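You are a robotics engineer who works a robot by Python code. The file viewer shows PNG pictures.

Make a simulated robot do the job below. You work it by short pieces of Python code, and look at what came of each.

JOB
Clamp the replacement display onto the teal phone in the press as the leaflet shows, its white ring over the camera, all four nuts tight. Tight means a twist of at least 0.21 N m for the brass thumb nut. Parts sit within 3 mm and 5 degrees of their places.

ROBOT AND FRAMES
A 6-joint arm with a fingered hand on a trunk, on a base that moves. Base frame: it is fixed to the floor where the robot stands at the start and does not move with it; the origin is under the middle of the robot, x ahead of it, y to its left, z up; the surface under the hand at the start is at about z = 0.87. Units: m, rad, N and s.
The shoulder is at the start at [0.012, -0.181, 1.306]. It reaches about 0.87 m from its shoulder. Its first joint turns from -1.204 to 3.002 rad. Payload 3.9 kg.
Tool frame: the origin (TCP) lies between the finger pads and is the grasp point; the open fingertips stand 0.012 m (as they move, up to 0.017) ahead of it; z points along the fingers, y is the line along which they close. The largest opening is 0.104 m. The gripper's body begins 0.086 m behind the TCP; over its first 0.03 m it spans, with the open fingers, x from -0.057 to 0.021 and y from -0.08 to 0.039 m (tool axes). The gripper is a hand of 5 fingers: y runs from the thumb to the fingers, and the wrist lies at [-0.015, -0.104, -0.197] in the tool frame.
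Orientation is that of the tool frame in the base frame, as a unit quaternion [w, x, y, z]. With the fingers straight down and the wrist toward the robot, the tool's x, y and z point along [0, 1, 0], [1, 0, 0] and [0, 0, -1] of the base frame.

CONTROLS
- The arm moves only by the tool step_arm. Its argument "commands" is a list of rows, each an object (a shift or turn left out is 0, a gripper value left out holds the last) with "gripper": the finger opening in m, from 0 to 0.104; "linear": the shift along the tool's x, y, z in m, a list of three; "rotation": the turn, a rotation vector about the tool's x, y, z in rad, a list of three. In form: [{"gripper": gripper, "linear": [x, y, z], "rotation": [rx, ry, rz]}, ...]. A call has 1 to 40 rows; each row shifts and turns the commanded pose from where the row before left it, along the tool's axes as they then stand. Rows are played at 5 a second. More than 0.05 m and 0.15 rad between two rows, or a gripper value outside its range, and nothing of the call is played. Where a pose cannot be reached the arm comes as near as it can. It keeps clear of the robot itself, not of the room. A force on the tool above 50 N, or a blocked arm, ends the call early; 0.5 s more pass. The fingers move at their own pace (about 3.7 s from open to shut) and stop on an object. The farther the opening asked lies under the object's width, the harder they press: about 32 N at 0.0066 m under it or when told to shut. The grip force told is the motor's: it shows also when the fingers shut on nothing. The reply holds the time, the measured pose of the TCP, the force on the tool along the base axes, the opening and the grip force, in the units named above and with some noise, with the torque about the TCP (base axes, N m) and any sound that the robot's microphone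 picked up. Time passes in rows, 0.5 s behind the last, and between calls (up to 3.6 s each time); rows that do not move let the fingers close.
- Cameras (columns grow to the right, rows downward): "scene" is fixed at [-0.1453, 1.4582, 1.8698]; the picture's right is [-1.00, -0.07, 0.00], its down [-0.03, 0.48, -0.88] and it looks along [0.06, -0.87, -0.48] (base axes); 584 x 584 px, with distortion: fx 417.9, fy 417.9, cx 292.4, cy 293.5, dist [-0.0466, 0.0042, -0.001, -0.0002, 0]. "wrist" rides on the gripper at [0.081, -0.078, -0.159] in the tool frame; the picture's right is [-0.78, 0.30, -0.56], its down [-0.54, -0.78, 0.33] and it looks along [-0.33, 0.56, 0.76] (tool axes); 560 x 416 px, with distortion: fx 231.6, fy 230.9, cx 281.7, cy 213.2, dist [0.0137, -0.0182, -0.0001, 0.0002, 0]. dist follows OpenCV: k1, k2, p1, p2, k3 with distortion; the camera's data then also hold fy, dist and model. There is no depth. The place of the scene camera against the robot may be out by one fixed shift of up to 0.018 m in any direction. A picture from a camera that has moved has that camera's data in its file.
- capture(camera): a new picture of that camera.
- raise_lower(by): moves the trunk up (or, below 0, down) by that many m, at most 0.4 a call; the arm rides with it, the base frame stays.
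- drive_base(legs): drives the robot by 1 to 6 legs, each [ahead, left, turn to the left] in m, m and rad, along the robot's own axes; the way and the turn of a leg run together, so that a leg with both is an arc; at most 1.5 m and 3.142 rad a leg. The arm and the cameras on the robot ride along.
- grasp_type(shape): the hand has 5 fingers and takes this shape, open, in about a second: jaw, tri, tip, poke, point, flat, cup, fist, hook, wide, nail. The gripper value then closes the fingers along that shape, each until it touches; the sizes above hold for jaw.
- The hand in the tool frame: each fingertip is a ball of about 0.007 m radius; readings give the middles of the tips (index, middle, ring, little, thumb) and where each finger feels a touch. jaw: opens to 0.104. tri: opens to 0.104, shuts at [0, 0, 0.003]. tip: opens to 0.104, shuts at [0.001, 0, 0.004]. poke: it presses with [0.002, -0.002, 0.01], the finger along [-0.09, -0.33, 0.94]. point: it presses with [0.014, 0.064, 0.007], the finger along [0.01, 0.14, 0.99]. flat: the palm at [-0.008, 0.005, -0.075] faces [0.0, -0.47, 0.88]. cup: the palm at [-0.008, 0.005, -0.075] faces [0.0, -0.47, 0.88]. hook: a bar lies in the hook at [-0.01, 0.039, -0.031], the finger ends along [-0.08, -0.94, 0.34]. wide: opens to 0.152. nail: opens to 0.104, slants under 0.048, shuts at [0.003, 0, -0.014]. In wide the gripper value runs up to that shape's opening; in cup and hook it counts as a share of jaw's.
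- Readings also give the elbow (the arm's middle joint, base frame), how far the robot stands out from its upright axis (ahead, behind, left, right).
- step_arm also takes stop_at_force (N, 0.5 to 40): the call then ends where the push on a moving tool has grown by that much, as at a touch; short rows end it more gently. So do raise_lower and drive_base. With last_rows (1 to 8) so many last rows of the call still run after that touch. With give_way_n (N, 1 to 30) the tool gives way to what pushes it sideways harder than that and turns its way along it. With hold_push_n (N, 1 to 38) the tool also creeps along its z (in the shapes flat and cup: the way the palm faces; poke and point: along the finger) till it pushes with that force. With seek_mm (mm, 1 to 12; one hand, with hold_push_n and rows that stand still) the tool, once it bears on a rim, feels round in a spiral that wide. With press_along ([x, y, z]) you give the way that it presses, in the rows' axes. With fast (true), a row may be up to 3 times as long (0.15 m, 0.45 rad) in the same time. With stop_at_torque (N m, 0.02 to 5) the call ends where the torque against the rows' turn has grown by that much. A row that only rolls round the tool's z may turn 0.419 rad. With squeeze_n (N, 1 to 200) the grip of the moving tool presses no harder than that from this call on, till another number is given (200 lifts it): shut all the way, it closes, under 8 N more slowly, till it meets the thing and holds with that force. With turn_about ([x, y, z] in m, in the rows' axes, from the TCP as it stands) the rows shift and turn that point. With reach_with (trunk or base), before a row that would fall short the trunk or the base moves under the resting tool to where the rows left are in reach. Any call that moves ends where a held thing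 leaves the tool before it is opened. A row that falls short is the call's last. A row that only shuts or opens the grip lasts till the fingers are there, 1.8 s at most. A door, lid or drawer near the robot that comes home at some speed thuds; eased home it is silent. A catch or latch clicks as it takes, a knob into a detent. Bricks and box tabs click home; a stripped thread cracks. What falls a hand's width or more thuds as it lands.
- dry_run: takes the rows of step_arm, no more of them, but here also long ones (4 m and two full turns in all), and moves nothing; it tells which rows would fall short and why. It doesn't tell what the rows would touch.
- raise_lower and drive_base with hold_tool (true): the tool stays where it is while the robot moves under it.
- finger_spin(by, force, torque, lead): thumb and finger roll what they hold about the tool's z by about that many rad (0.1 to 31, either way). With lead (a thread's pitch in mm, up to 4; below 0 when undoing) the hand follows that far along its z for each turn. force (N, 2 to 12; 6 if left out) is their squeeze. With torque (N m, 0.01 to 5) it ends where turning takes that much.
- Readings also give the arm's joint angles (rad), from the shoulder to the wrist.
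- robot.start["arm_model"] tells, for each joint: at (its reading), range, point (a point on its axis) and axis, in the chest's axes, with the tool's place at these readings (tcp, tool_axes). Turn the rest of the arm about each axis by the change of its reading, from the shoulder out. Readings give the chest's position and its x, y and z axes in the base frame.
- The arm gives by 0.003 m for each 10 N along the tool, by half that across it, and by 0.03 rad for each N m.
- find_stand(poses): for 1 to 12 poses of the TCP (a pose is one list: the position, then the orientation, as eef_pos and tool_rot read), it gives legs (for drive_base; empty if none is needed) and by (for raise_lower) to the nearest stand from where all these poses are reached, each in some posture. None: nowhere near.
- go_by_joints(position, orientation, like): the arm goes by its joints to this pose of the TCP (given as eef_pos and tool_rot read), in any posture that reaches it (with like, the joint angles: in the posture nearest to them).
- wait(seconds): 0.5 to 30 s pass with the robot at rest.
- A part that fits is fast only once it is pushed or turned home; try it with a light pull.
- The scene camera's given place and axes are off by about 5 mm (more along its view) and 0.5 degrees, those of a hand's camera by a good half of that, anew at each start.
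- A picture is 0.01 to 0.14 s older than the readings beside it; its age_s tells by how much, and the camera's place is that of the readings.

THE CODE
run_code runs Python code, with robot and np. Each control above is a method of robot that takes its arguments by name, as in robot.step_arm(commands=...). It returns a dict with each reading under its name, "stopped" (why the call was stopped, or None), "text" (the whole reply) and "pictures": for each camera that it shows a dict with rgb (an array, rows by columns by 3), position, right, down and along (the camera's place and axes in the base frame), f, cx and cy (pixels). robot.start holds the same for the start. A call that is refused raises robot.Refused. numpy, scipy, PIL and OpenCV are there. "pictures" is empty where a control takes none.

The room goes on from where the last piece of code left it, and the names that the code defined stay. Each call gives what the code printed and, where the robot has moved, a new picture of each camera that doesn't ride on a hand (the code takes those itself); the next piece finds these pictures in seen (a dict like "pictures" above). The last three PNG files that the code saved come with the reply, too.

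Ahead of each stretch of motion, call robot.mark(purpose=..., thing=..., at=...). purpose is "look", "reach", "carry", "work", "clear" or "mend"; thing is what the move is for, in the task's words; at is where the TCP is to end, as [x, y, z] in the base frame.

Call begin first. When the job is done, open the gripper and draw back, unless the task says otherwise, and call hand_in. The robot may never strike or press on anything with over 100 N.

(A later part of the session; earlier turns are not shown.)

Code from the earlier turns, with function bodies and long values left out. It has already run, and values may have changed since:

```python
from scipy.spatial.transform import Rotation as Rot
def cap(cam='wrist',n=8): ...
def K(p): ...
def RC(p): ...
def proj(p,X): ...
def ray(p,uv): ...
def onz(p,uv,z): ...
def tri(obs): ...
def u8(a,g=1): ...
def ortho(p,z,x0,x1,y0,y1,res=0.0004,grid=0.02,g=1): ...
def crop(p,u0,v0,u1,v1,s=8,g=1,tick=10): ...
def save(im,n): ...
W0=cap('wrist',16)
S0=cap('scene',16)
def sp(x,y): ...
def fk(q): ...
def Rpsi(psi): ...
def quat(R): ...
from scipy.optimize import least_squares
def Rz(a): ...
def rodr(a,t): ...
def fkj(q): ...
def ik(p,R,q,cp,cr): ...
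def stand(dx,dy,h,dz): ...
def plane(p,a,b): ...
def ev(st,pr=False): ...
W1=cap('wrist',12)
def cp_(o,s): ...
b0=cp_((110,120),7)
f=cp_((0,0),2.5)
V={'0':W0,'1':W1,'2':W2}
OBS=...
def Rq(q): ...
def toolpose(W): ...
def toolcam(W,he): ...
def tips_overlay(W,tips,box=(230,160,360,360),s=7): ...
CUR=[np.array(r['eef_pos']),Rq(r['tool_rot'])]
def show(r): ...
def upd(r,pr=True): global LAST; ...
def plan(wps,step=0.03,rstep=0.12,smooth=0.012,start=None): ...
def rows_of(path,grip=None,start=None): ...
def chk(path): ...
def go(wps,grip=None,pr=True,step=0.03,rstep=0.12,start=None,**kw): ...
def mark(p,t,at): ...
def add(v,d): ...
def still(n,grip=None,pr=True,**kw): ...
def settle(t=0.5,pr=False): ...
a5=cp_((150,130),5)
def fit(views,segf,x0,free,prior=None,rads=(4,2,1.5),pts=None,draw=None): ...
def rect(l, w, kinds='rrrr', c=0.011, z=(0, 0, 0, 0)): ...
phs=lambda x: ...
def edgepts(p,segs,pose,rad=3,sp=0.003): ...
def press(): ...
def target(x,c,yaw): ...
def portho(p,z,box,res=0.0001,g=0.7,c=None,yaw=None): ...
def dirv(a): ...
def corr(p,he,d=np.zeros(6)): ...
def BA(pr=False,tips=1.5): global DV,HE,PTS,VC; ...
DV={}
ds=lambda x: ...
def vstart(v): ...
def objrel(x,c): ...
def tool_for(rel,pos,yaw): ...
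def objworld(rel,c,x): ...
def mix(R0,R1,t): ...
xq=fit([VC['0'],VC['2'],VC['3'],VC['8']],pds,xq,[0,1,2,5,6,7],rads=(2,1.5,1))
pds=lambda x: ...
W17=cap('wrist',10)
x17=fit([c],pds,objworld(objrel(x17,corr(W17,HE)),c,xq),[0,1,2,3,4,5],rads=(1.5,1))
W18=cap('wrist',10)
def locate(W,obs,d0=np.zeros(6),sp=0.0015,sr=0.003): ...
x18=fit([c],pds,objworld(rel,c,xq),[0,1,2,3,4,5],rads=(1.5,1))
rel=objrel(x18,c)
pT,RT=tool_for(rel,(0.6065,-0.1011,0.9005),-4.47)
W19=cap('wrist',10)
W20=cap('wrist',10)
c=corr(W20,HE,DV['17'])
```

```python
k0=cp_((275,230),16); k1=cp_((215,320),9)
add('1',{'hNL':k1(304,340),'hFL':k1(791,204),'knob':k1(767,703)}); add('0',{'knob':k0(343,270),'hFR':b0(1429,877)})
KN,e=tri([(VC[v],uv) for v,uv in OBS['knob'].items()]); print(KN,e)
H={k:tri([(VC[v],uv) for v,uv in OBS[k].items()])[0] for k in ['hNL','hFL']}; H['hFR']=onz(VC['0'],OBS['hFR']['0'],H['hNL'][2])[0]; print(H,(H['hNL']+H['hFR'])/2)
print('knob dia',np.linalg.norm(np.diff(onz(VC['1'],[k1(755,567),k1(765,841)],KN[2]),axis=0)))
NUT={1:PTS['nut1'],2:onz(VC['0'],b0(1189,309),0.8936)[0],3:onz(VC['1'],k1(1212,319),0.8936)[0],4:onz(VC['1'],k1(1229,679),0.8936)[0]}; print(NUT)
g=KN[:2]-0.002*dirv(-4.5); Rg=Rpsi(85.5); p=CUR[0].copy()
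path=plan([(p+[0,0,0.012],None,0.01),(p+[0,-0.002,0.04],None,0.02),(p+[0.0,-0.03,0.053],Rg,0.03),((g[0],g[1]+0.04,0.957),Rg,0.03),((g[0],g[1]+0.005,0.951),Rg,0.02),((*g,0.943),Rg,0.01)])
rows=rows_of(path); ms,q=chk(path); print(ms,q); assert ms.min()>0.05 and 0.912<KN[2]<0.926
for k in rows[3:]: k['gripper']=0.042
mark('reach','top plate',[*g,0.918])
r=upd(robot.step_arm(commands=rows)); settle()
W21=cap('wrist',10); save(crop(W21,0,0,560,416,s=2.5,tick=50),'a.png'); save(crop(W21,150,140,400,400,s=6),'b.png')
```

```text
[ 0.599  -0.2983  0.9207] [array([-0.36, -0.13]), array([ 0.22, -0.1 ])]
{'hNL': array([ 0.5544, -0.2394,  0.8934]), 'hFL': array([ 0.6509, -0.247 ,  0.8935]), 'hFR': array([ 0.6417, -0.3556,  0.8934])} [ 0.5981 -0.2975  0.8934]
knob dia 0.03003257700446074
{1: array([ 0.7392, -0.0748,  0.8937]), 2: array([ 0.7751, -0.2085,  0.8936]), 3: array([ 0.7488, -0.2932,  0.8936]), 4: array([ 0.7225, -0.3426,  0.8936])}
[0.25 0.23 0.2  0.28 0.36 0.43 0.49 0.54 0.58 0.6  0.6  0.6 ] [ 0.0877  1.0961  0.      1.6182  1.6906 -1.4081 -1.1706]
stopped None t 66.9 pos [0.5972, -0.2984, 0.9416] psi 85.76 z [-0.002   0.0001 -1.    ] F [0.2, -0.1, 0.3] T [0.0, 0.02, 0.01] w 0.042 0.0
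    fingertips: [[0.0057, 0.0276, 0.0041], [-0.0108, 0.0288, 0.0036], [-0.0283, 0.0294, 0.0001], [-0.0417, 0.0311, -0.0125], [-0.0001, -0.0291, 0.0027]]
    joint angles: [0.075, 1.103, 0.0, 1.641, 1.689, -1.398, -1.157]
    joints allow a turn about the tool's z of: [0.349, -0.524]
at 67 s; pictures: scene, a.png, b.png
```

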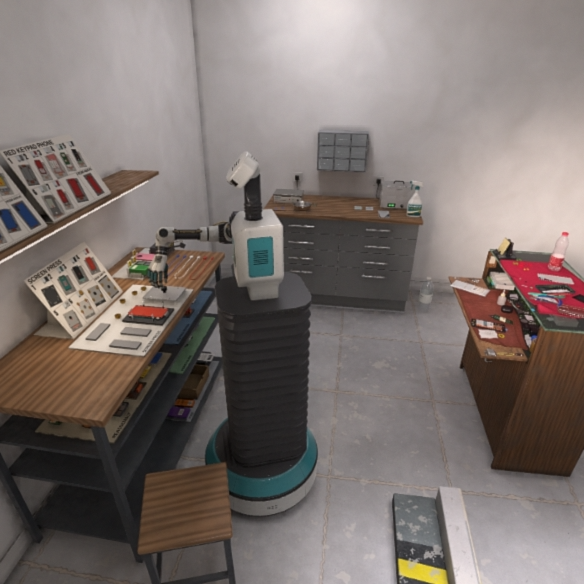

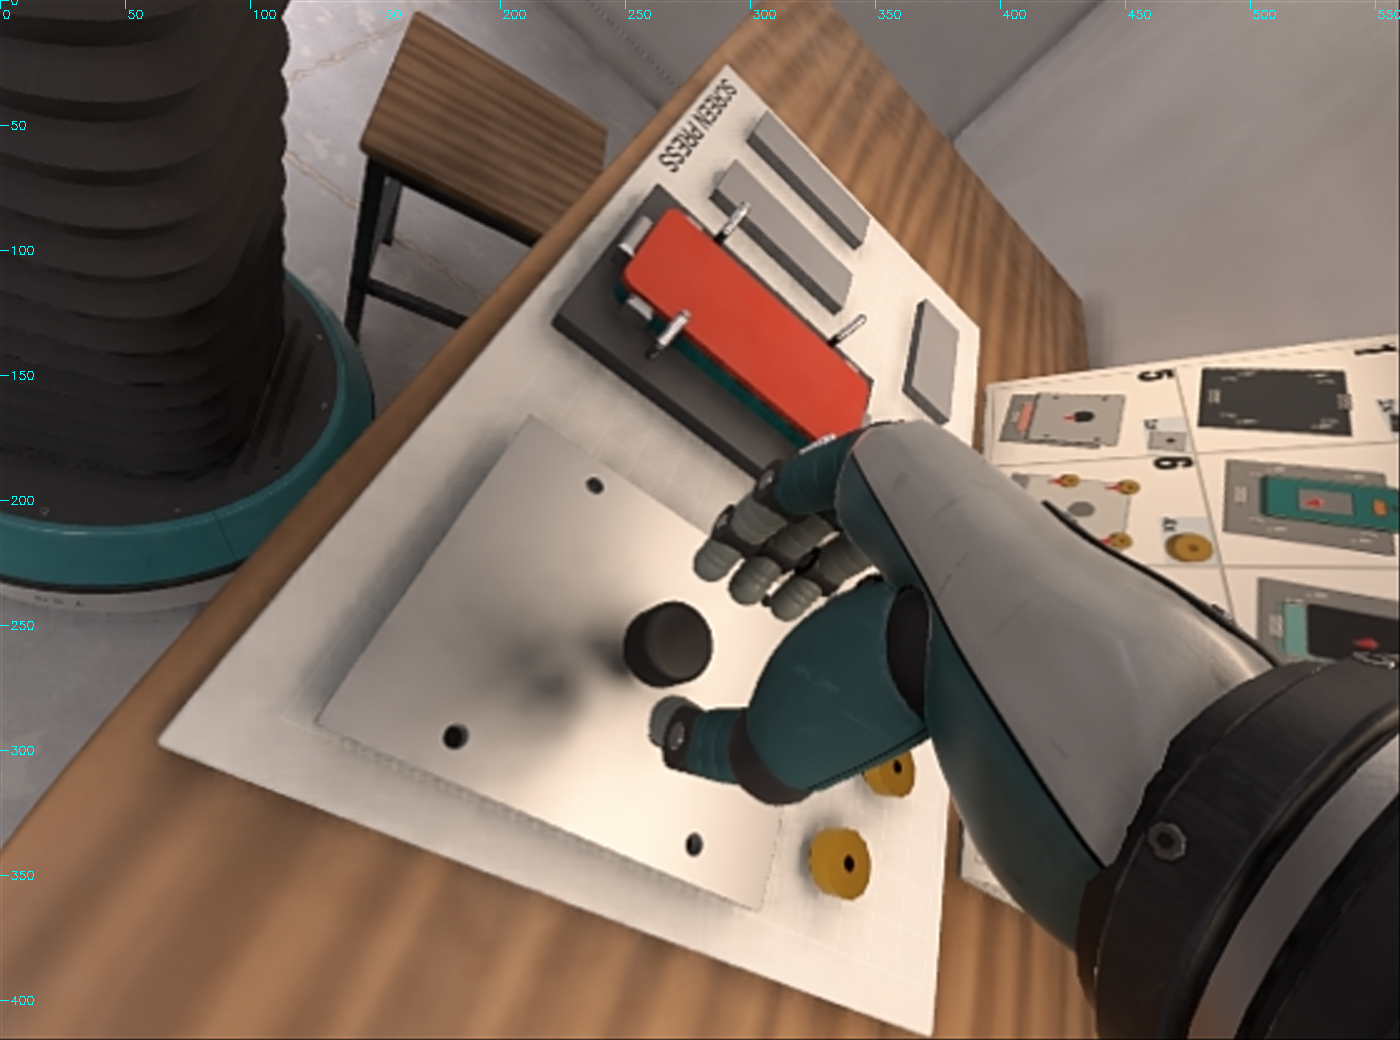

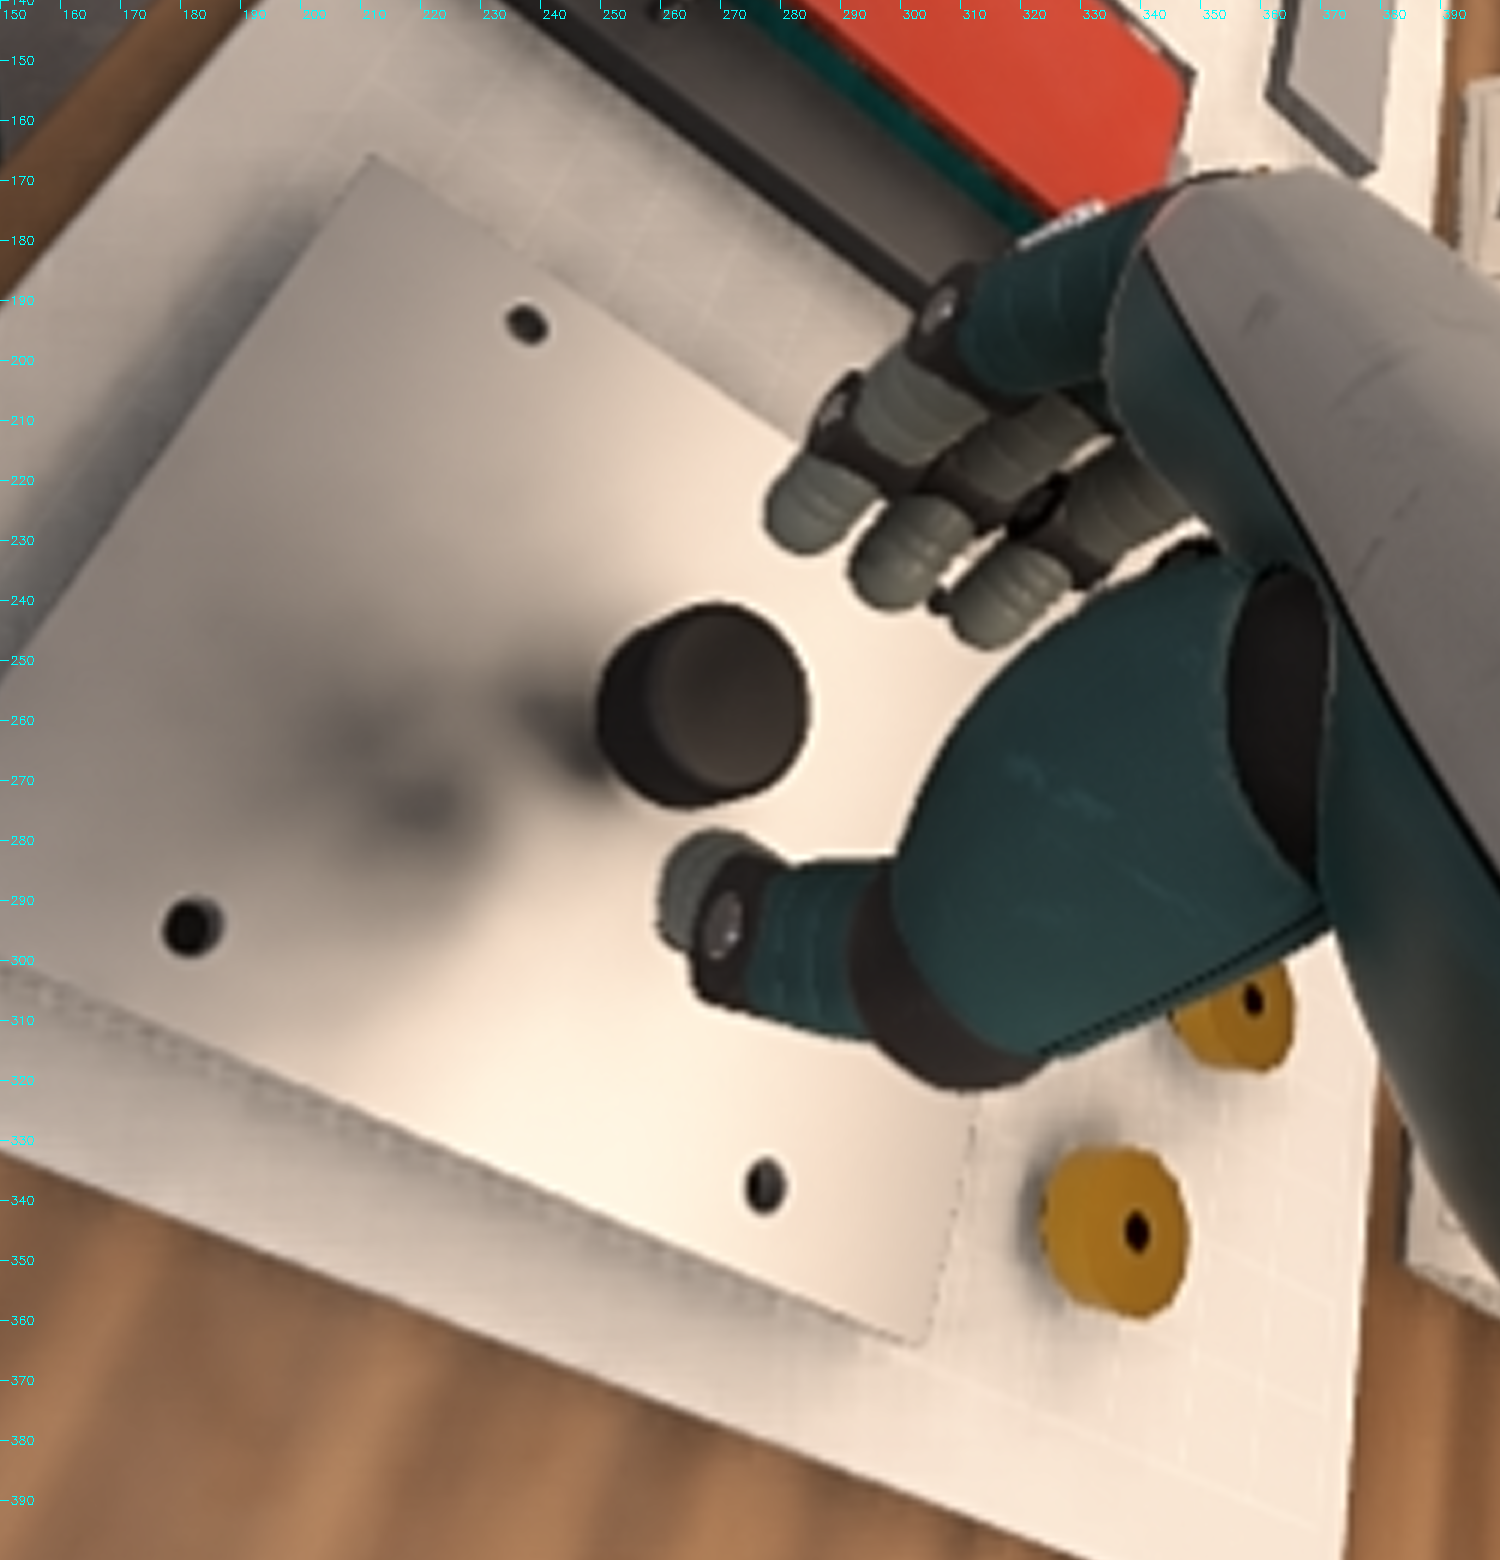

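```python
b21=cp_((150,140),6); V['21']=W21
add('21',{'hNL':b21(527,325),'hFR':b21(766,1186),'knob':b21(727,698),'nut3':b21(1254,1000),'nut4':b21(1137,1231),'bFL':b21(1197,71),'bNL':f(658,184),'matNL':f(727,64),'matFL':f(980,328)})
add('1',{'nut3':k1(1212,319),'nut4':k1(1229,679)})
BA(); PC,PA=press(); c=VC['21']
for k in ['knob','hNL','hFL','hFR','nut3','nut4']: print(k,PTS[k])
hNR=onz(c,b21(193,926),PTS['hNL'][2])[0]; print(hNR,(hNR+PTS['hFL'])/2,(PTS['hNL']+PTS['hFR'])/2,c['tp'],CUR[0])
print(np.linalg.norm(hNR-PTS['hNL']),np.linalg.norm(hNR-PTS['hFR']),np.linalg.norm(PTS['sNR']-PTS['sNL']),np.linalg.norm(PTS['sNR']-PTS['sFR']))
cc=(PTS['hNL']+PTS['hFR'])/2
save(np.hstack([portho(c,PTS['hNL'][2],(-0.1,0.1,-0.08,0.08),res=0.0002,c=cc,yaw=-4.5),portho(c,PTS['knob'][2],(-0.04,0.04,-0.03,0.03),res=0.00008,c=cc,yaw=-4.5)]),'a.png')
```

```text
HE [-3.4396 -0.2591  0.738   3.6342  0.9889 -0.8173] sd [0.8656 0.8161 0.9903 2.5955 2.1798 2.8602] cost 103.46621269238727
11 [ 1.32  0.01 -0.23  2.4   1.4   3.55]
17 [1.67 0.73 0.57 4.38 1.89 1.85]
21 [ 1.29 -0.38  1.21  1.23  0.43  0.6 ]
{'bNL': 0.13, 'bFL': 0.13, 'matFL': 0.33, 'matNL': 0.07, 'hNL': 0.01, 'knob': 0.04, 'hFR': 0.03, 'nut3': 0.05, 'nut4': 0.11}
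press [ 0.607  -0.1011  0.9237] (np.float64(-4.497092814948883), np.float64(-4.373501000523689)) [ 0.6064 -0.1009  0.8891]
knob [ 0.5971 -0.2968  0.9235]
hNL [ 0.5536 -0.2386  0.8952]
hFL [ 0.6496 -0.2463  0.8952]
hFR [ 0.6408 -0.3543  0.8952]
nut3 [ 0.7488 -0.2926  0.8935]
nut4 [ 0.722  -0.3418  0.8935]
[ 0.5449 -0.3467  0.8952] [ 0.5973 -0.2965  0.8952] [ 0.5972 -0.2965  0.8952] [ 0.5969 -0.299   0.9414] [ 0.5971 -0.2985  0.9416]
0.10842225804482232 0.09619974536177706 0.1084943880510186 0.09613056144101315
at 67 s; pictures: a.png
```

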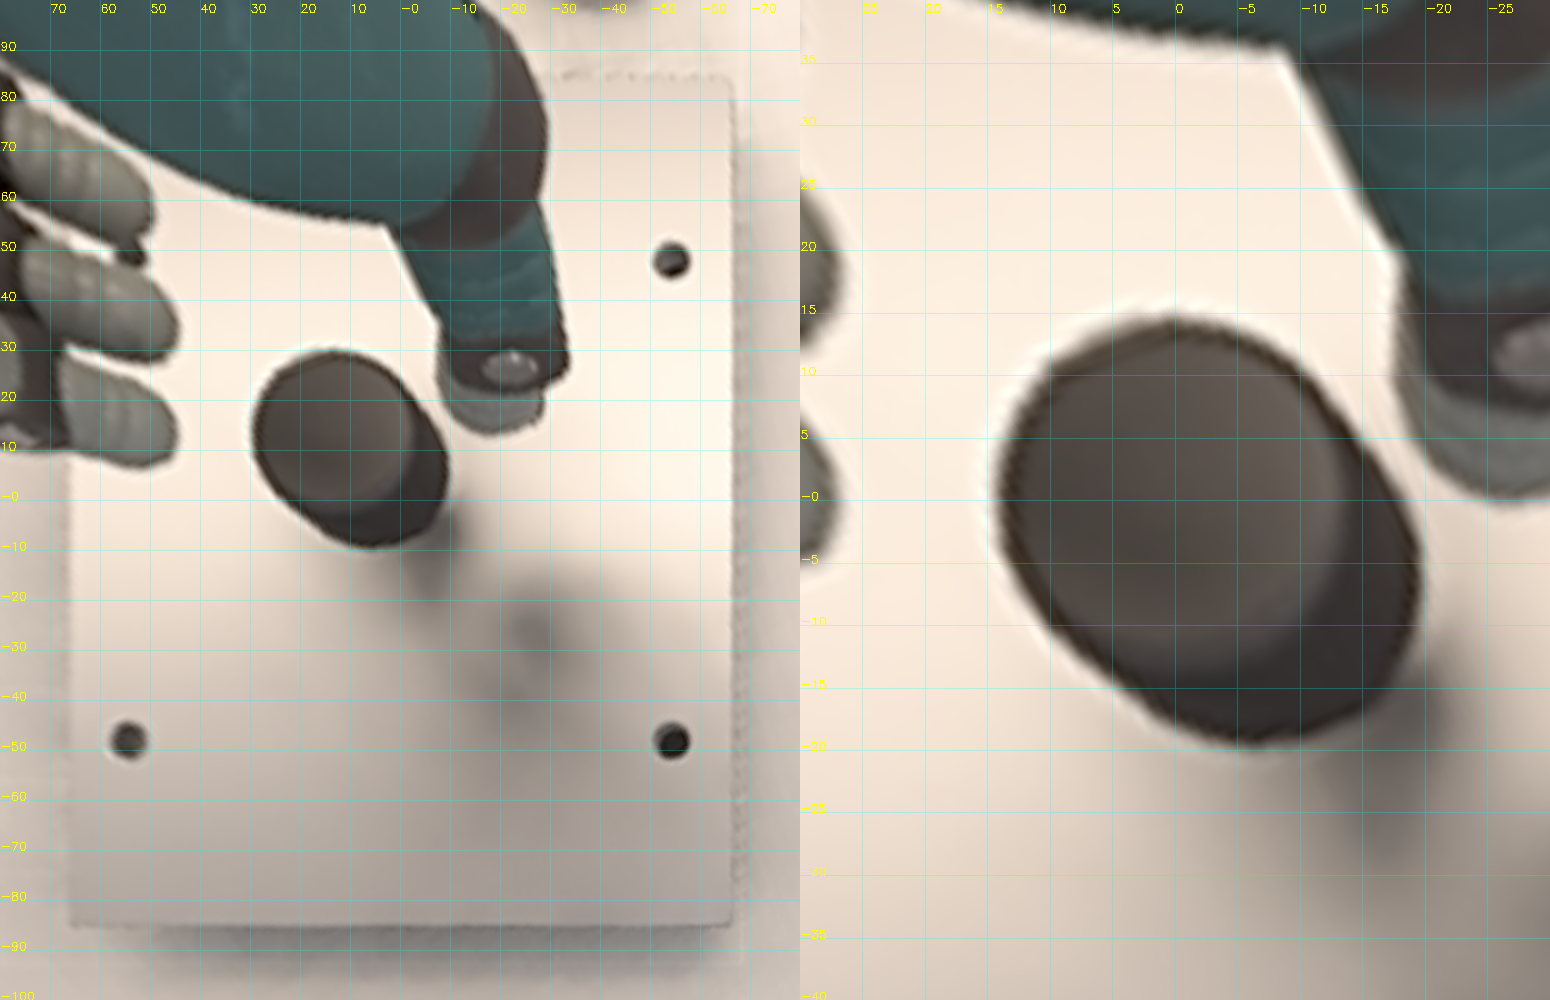

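```python
g=cc[:2]-0.002*dirv(-4.5)-0.0003*dirv(85.5)
mark('reach','top plate',[*g,0.920])
r=go([((*g,0.932),Rpsi(85.5),0.006),((*g,0.9198),None,0.005)],start=vstart('21'),stop_at_force=4)
if not r['stopped']:
    r=still(2,grip=0.012,squeeze_n=24)
W22=cap('wrist',8); save(crop(W22,150,140,400,400,s=6),'b.png')
```

```text
stopped None t 68.9 pos [0.5947, -0.2956, 0.9226] psi 85.87 z [ 0.008  -0.0003 -1.    ] F [0.0, 0.5, 0.2] T [0.01, 0.03, -0.03] w 0.042 0.0
    fingertips: [[0.0057, 0.0276, 0.0041], [-0.0108, 0.0288, 0.0036], [-0.0283, 0.0294, 0.0001], [-0.0417, 0.0311, -0.0125], [-0.0001, -0.0291, 0.0027]]
    joint angles: [0.066, 1.056, 0.0, 1.623, 1.648, -1.389, -1.183]
    joints allow a turn about the tool's z of: [0.524, -0.524]
    err mm [-0.4958  1.006   2.8   ] rot mrad [-0.3142 -7.9966  6.4989]
stopped None t 70.9 pos [0.595, -0.2955, 0.9223] psi 85.87 z [ 0.008  -0.0003 -1.    ] F [-1.1, -1.3, -0.3] T [0.01, 0.02, -0.01] w 0.0191 24.2
    mean force: [-0.12, -0.67, 0.22]
    fingertips: [[0.0071, 0.017, 0.0033], [-0.0117, 0.0168, 0.0049], [-0.0278, 0.0113, -0.0003], [-0.0434, 0.0128, -0.0114], [-0.0003, -0.0189, 0.0029]]
    touch: [[0.0051, 0.0138, 0.004], [-0.0088, 0.0132, 0.0042], -, -, [-0.001, -0.0142, 0.0036]]
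    joint angles: [0.068, 1.052, 0.0, 1.623, 1.642, -1.391, -1.183]
    joints allow a turn about the tool's z of: [0.524, -0.524]
at 71 s; pictures: scene, b.png
```

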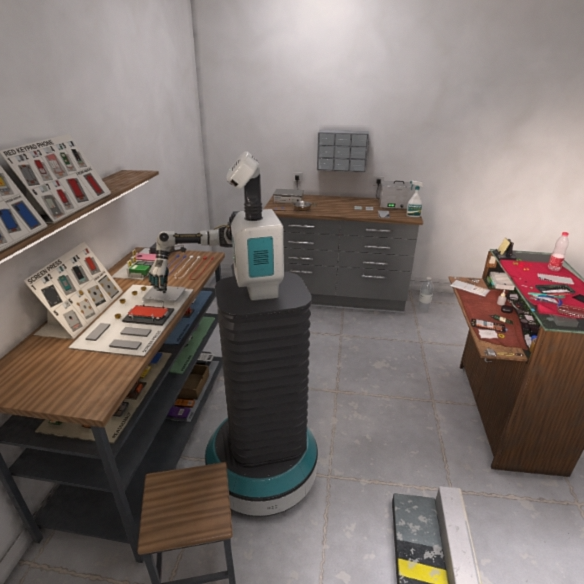

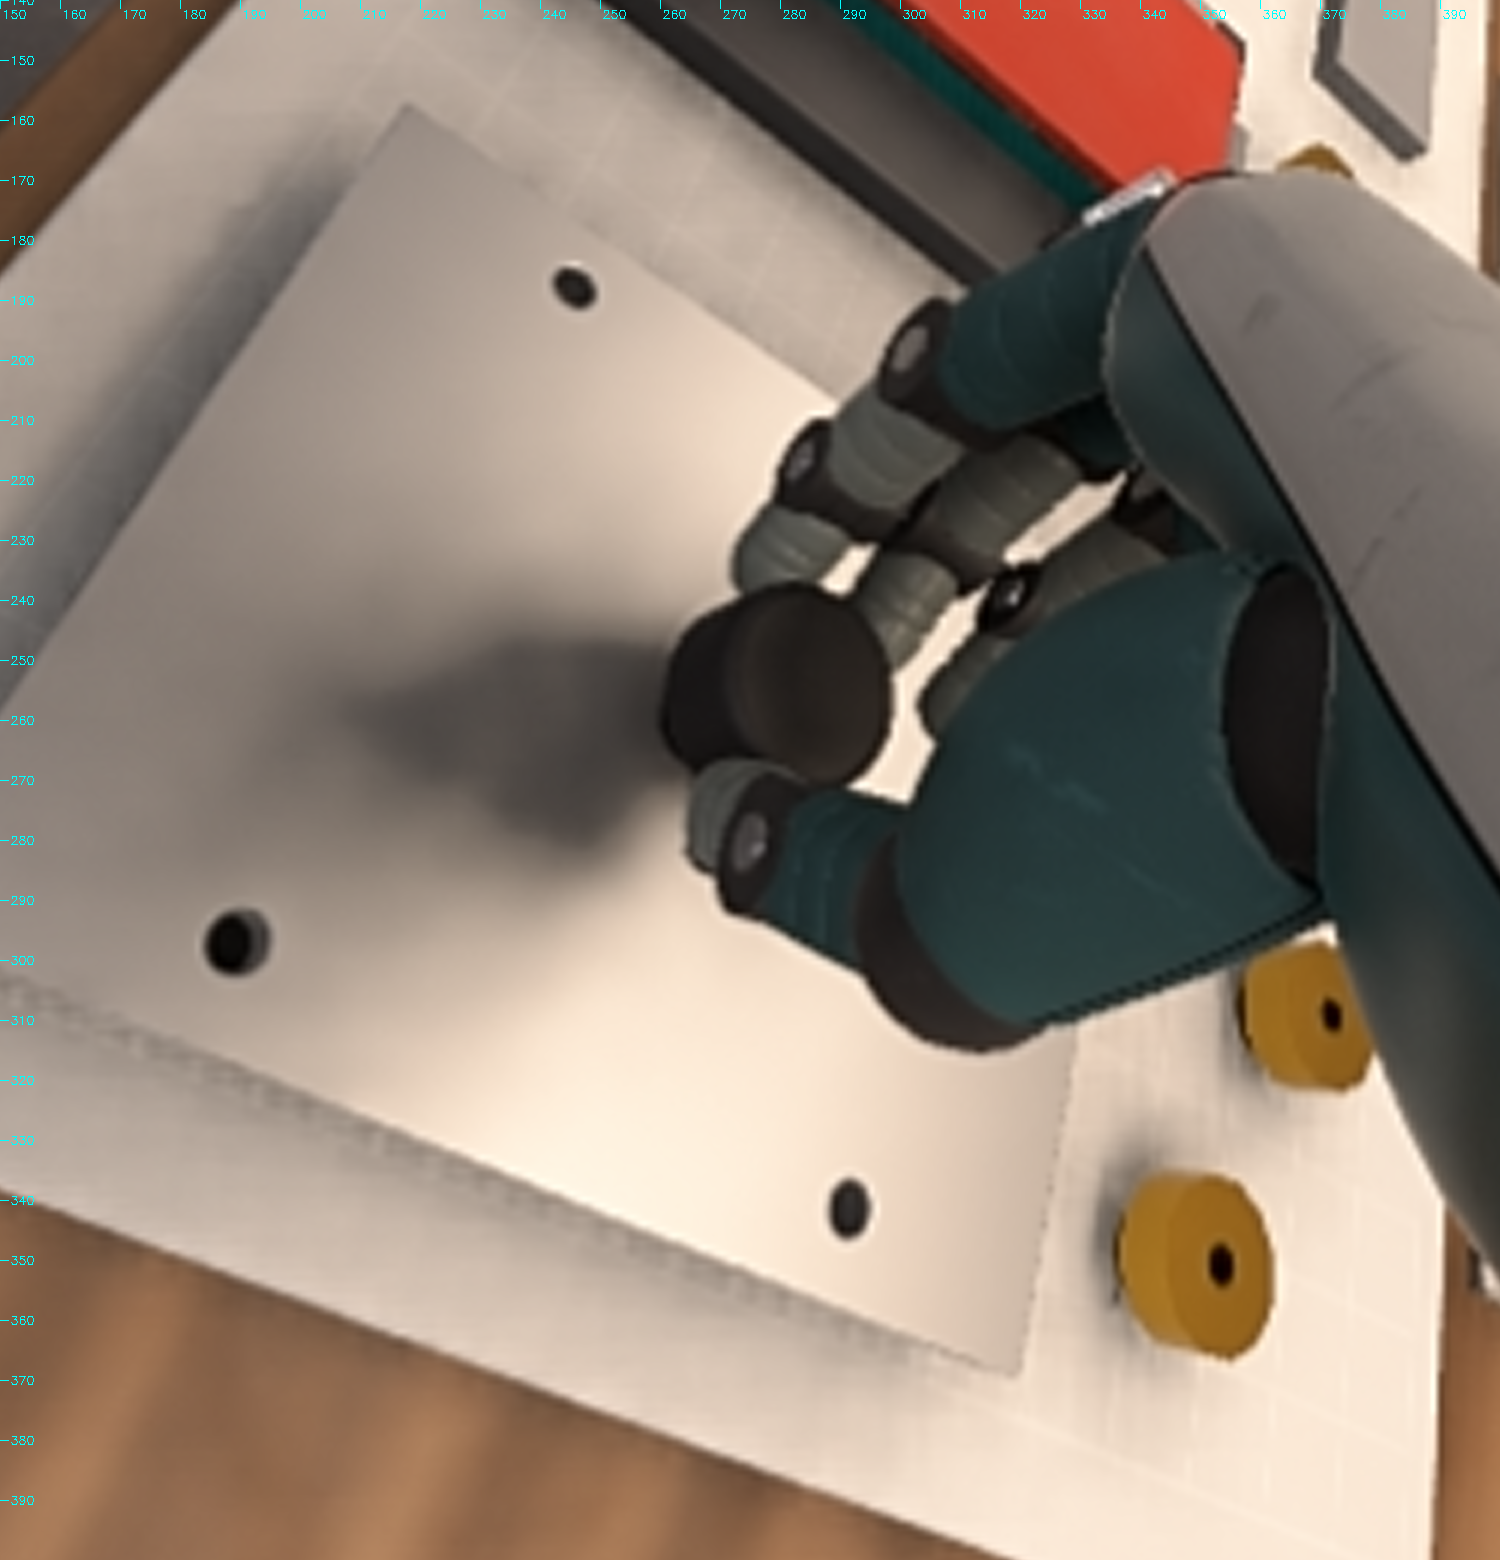

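```python
HL={'NL':(-0.04808,0.05423,0),'NR':(-0.04808,-0.05423,0),'FR':(0.04808,-0.05423,0),'FL':(0.04808,0.05423,0)}
def circ(cx,cy,z,r,kind,n=16,a0=0,a1=360):
    a=np.radians(np.linspace(a0,a1,n,endpoint=False)); d=0.08
    return [((cx+r*np.cos(t-d),cy+r*np.sin(t-d),z),(cx+r*np.cos(t+d),cy+r*np.sin(t+d),z),kind) for t in a]
def pls(x):
    s=[]
    for k in ['NL','NR','FR']: s+=circ(HL[k][0],HL[k][1],0,x[8],'-')
    return s+rect(x[6],x[7],'cxxc',c=0.004)+circ(0,0,x[9],x[10],'-',n=10,a0=-25,a1=125)
xt=fit([VC['21']],pls,[*cc,0,0,np.radians(-4.5),0.085,0.0665,0.0038,0.0275,0.0148],[0,1,5,6,7,8,9],rads=(1.2,1))
c=corr(W22,HE,DV['21']); x22=fit([c],pls,xt,[0,1,2,3,4,5],rads=(2.5,1.2,1)); rel=objrel(x22,c); print(rel[0])
p=CUR[0].copy()
mark('carry','top plate',[0.605,-0.101,0.938])
r=go([(p+[0,0,0.01],None,0.006),(p+[0,0.003,0.035],None,0.014),(p+[0.001,0.025,0.052],None,0.016)])
W23=cap('wrist',8); c=corr(W23,HE,DV['21']); x23=fit([c],pls,objworld(rel,c,xt),[0,1,2,3,4,5],rads=(3,1.5,1),draw='a.png'); rel=objrel(x23,c); print(rel[0])
```

```text
fit [ 0.5972 -0.2965  0.8952] deg [ 0.      0.     -4.5235] [0.0849 0.0661 0.0036 0.028  0.0148] sd [0.04 0.04 0.56 0.05 0.1  0.03 0.13] med 0.1 [170]
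fit [ 0.5987 -0.2956  0.8968] deg [-0.1663  0.6387 -3.4364] [0.0849 0.0661 0.0036 0.028  0.0148] sd [0.03 0.05 0.08 1.43 1.9  0.59] med 0.111 [183]
[-0.0015  0.0009  0.0261]
stopped None t 72.7 pos [0.5969, -0.2707, 0.9733] psi 85.87 z [ 0.008  -0.0003 -1.    ] F [0.1, -0.2, -5.1] T [0.0, 0.01, 0.0] w 0.0186 23.8
    fingertips: [[0.0066, 0.018, 0.0047], [-0.0117, 0.0168, 0.0049], [-0.0278, 0.0113, -0.0003], [-0.0434, 0.0128, -0.0114], [0.0008, -0.0178, 0.0018]]
    touch: [[0.0059, 0.0142, 0.0052], [-0.0086, 0.0132, 0.0044], -, -, [-0.0001, -0.0133, 0.0033]]
    joint angles: [0.091, 1.133, 0.0, 1.759, 1.695, -1.386, -1.033]
    joints allow a turn about the tool's z of: [0.349, -0.524]
    err mm [ 0.9 -0.2 -1. ] rot mrad [-0. -0. -0.]
fit [ 0.5986 -0.2694  0.9478] deg [-1.874  -0.709  -4.5998] [0.0849 0.0661 0.0036 0.028  0.0148] sd [0.04 0.07 0.11 1.56 2.16 0.73] med 0.197 [177]
[-0.0012  0.0006  0.0257]
at 73 s; pictures: scene, a.png
```

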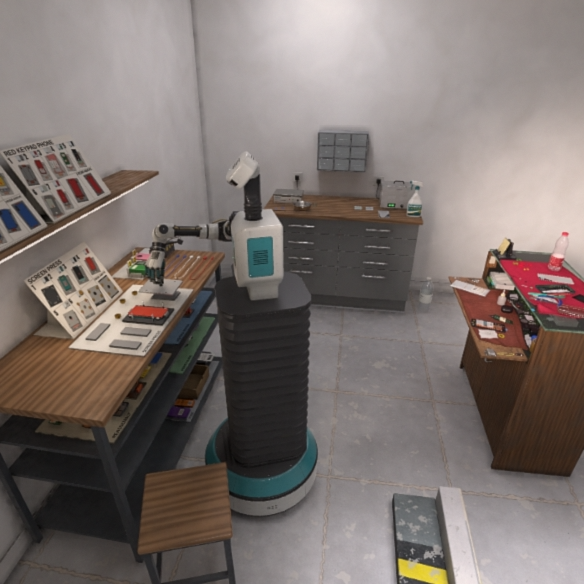

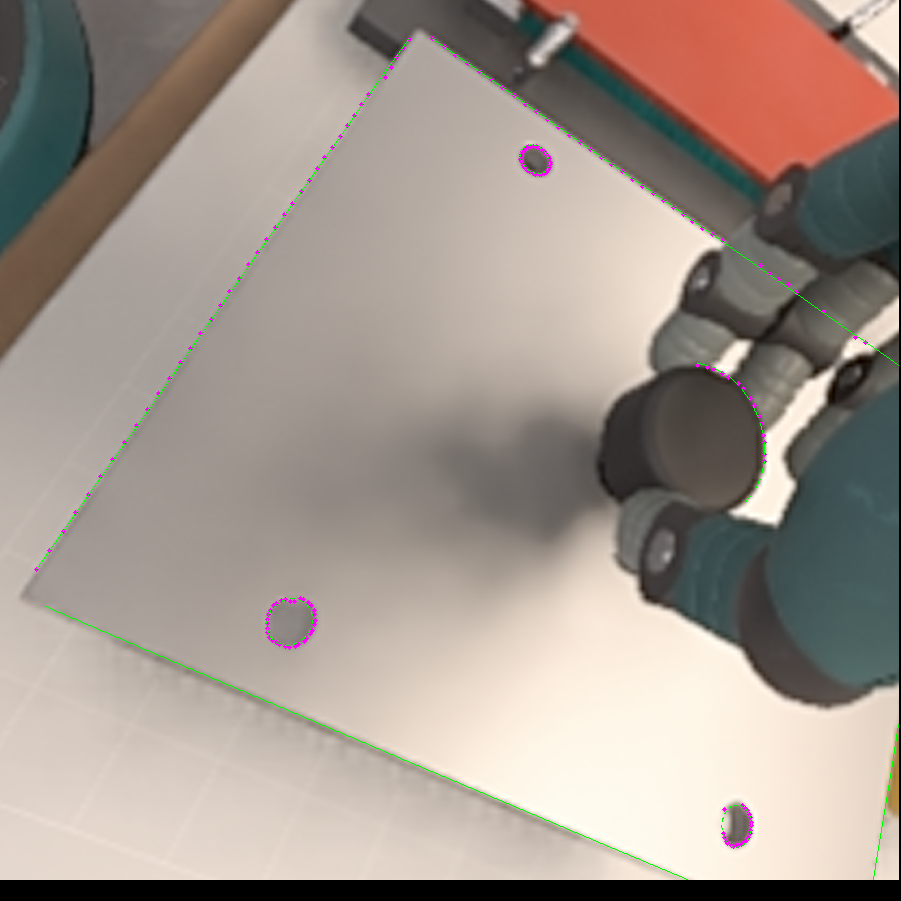

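```python
pT,RT=tool_for(rel,(0.6066,-0.1011,0.9385),-4.45); RT=mix(CUR[1],RT,0.6); print(pT)
r=go([((pT[0]-0.001,pT[1]-0.012,0.973),RT,0.025),(pT,RT,0.008)]); settle(0.8,True)
W24=cap('wrist',12); save(crop(W24,110,130,400,410,s=5.5,g=.8),'a.png')
c=corr(W24,HE,DV['17']); x24=fit([c],pls,objworld(rel,c,xt),[0,1,2,3,4,5],rads=(3,1.5,1),draw='b.png'); print(objrel(x24,c)[0])
```

```text
[ 0.6056 -0.1026  0.9642]
stopped None t 75.7 pos [0.6085, -0.1025, 0.9645] psi 85.30 z [-0.0012  0.0201 -0.9998] F [-0.3, -1.0, -4.9] T [0.01, 0.0, -0.01] w 0.0186 24.1
    fingertips: [[0.0054, 0.0175, 0.0043], [-0.0117, 0.0168, 0.0049], [-0.0278, 0.0113, -0.0003], [-0.0434, 0.0128, -0.0114], [-0.0008, -0.0184, 0.0021]]
    touch: [[0.0027, 0.0152, 0.0043], [-0.0096, 0.0125, 0.0038], -, -, [-0.0004, -0.014, 0.0027]]
    joint angles: [0.34, 0.487, 0.0, 1.871, 1.124, -1.747, -0.801]
    joints allow a turn about the tool's z of: [1.745, -0.349]
    err mm [2.9197 0.0597 0.3257] rot mrad [-1.1972  0.1637 -9.681 ]
stopped None t 76.5 pos [0.6085, -0.1026, 0.9646] psi 85.30 z [-0.0012  0.0201 -0.9998] F [0.5, -0.6, -6.2] T [0.01, 0.0, 0.02] w 0.0186 23.8
    mean force: [0.02, 0.31, -4.9]
    fingertips: [[0.0054, 0.0175, 0.0043], [-0.0117, 0.0168, 0.0049], [-0.0278, 0.0113, -0.0003], [-0.0434, 0.0128, -0.0114], [-0.0008, -0.0184, 0.0021]]
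    touch: [[0.0032, 0.0156, 0.0041], [-0.0089, 0.0138, 0.0038], -, -, [-0.0003, -0.0138, 0.0029]]
    joint angles: [0.34, 0.487, 0.0, 1.871, 1.124, -1.747, -0.801]
fit [ 0.6095 -0.1002  0.9366] deg [-0.1238  0.1824 -7.6493] [0.0849 0.0661 0.0036 0.028  0.0148] sd [0.03 0.04 0.08 1.34 2.04 0.52] med 0.107 [180]
[-0.0023  0.0006  0.0263]
at 77 s; pictures: scene, a.png, b.png
```

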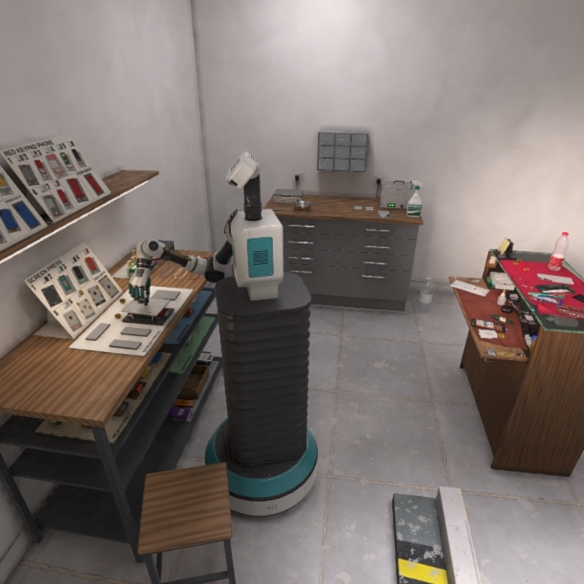

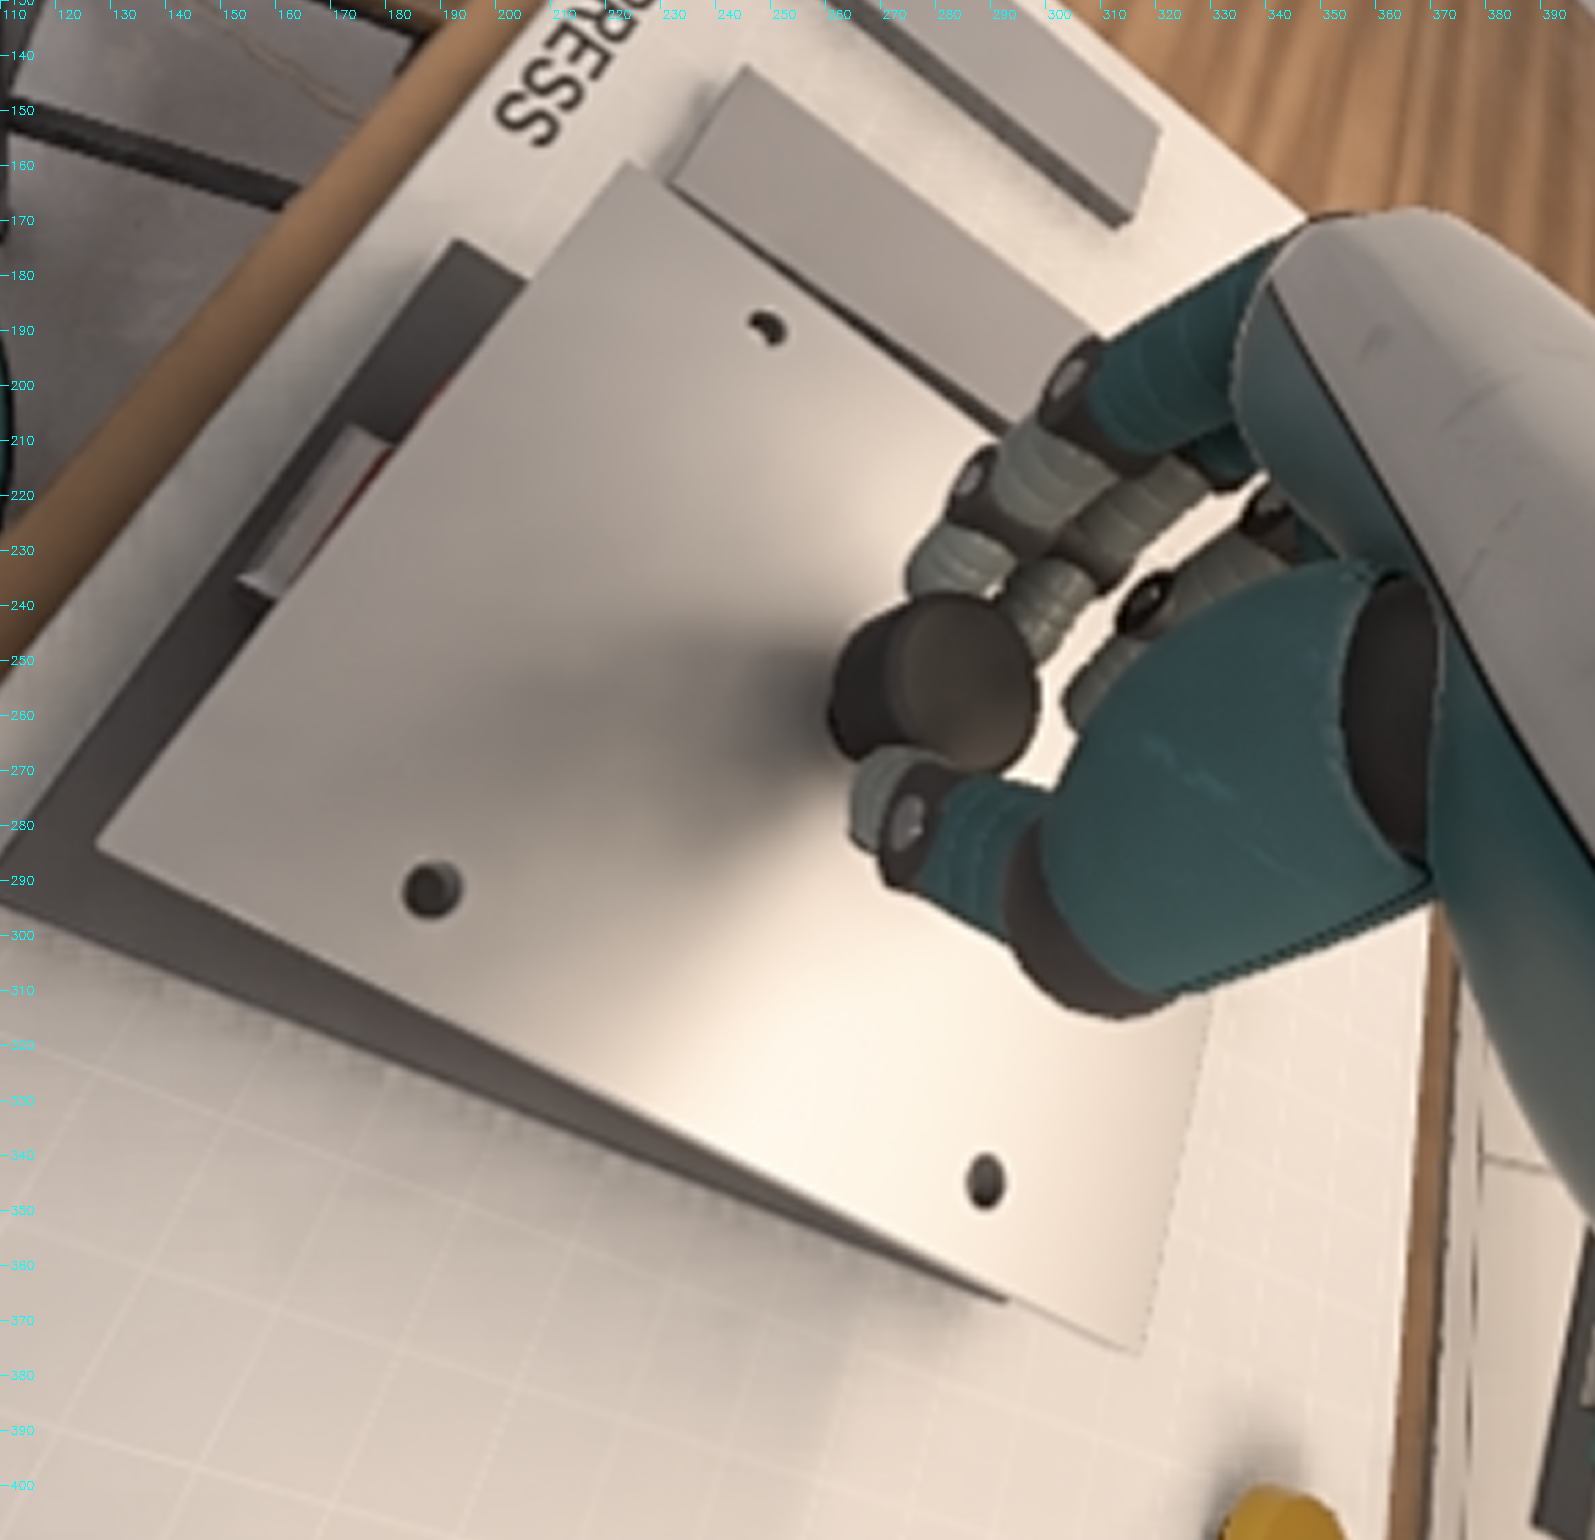

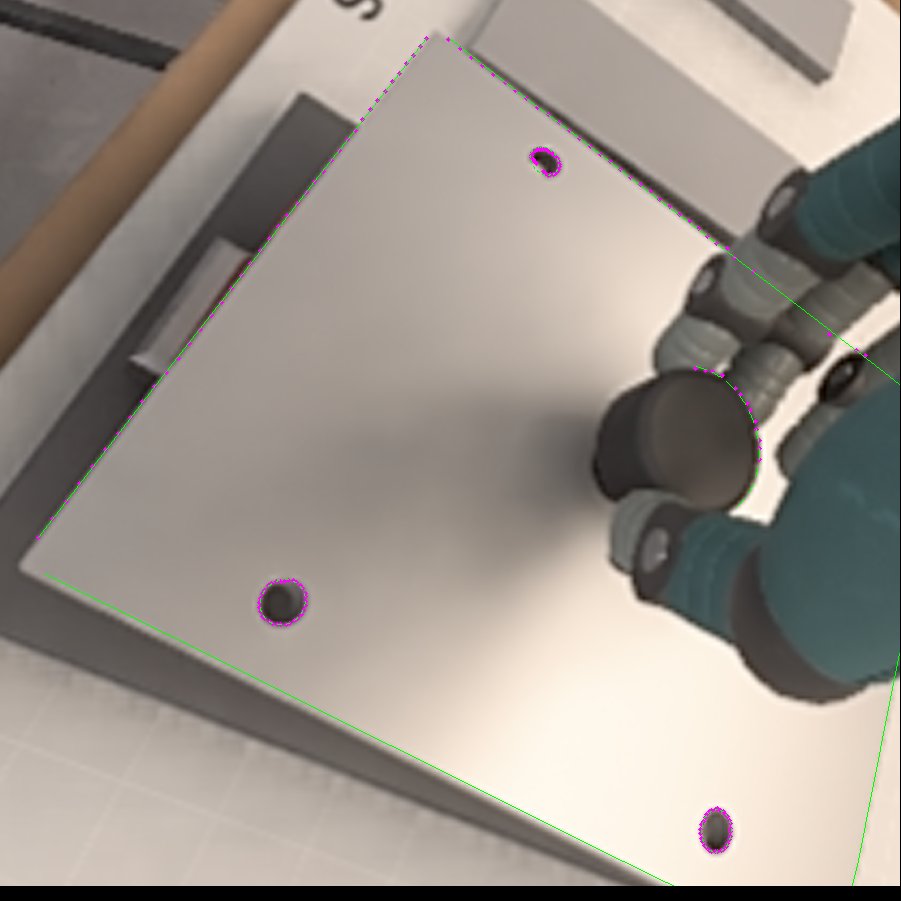

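```python
def bs(x): return [((-x[6],0.063,-0.0005),(-x[6],-0.063,-0.0005),'-'),((-0.09,-x[7],-0.01),(0.06,-x[7],-0.01),'-'),((-0.078,x[8],0),(-0.091,x[8],0),'-'),((-0.079,x[8],0),(-0.090,x[8],0),'-')]
xb=np.array([PC[0],PC[1],0.8891,0,0,np.radians(PA),0.095,0.068,0.068])
o=[fit([VC[v]],bs,xb,[6,7,8],rads=(2,1))[6:] for v in ['5','6','11','17']]
xb[6:]=np.mean(o,0)
def pls(x):
    s=[]
    for k in ['NL','NR','FR']: s+=circ(HL[k][0],HL[k][1],0,x[8],'-')
    return s+[((-x[6],0.03,0),(-x[6],-0.062,0),'+'),((-0.08,-x[7],0),(0.03,-x[7],0),'x'),((0.0,x[7],0),(-0.07,x[7],0),'+')]+circ(0,0,x[9],x[10],'-',n=10,a0=-25,a1=125)
def plate_meas(W,rel,draw=None):
    c=corr(W,HE,DV['17'])
    b=fit([c],bs,xb,[0,1,2,5],rads=(3,1.5,1),prior=[(2,0.8891,0.0007)],draw='c.png' if draw else None)
    x=fit([c],pls,objworld(rel,c,xt),[0,1,2,3,4,5,6,7],rads=(3,1.5,1),prior=[(6,0.0849,0.0002),(7,0.0661,0.0002)],draw=draw)
    Rb=Rz(b[5]); Rx=Rot.from_rotvec(x[3:6]).as_matrix()
    for k in HL: print(k,np.round((Rx@(np.array(HL[k])-[0,0,0.007])+x[:3]-Rb@np.array(HL[k])-b[:3]-[0,0,0.0346])*1000,2),end=' ')
    print(); return c,b,x
c,b,x24=plate_meas(W24,objrel(x24,c),'b.png'); rel=objrel(x24,c)
W25=cap('wrist',12); c,b,x25=plate_meas(W25,rel)
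```

```text
fit [ 0.607  -0.1011  0.8891] deg [ 0.      0.     -4.4353] [0.0956 0.0677 0.068 ] sd [0.03 0.03 0.12] med 0.088 [99]
fit [ 0.607  -0.1011  0.8891] deg [ 0.      0.     -4.4353] [0.0955 0.0677 0.0679] sd [0.03 0.03 0.12] med 0.1 [99]
fit [ 0.607  -0.1011  0.8891] deg [ 0.      0.     -4.4353] [0.0952 0.0675 0.068 ] sd [0.03 0.02 0.12] med 0.081 [99]
fit [ 0.607  -0.1011  0.8891] deg [ 0.      0.     -4.4353] [0.0954 0.0676 0.0679] sd [0.03 0.03 0.12] med 0.086 [99]
fit [ 0.6061 -0.0995  0.8894] deg [ 0.      0.     -4.4636] [0.0954 0.0676 0.068 ] sd [0.04 0.04 0.24 0.54] med 0.008 [99]
fit [ 0.6097 -0.1001  0.9365] deg [ 0.0482  0.0301 -7.6794] [0.0851 0.066  0.0036 0.028  0.0148] sd [0.08 0.05 0.13 2.36 2.92 0.6  0.08 0.14] med 0.105 [160]
NL [6.93 1.78 5.55] NR [0.88 2.42 5.47] FR [ 0.31 -2.94  5.41] FL [ 6.36 -3.59  5.5 ] 
fit [ 0.606  -0.0995  0.8894] deg [ 0.      0.     -4.4609] [0.0954 0.0676 0.068 ] sd [0.04 0.04 0.24 0.53] med 0.016 [99]
fit [ 0.6097 -0.1001  0.9365] deg [ 0.0684  0.0288 -7.6706] [0.0851 0.066  0.0036 0.028  0.0148] sd [0.08 0.05 0.13 2.38 2.95 0.6  0.08 0.15] med 0.101 [160]
NL [6.92 1.77 5.6 ] NR [0.88 2.41 5.47] FR [ 0.31 -2.95  5.41] FL [ 6.35 -3.59  5.54]
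at 77 s; pictures: c.png, b.png
```

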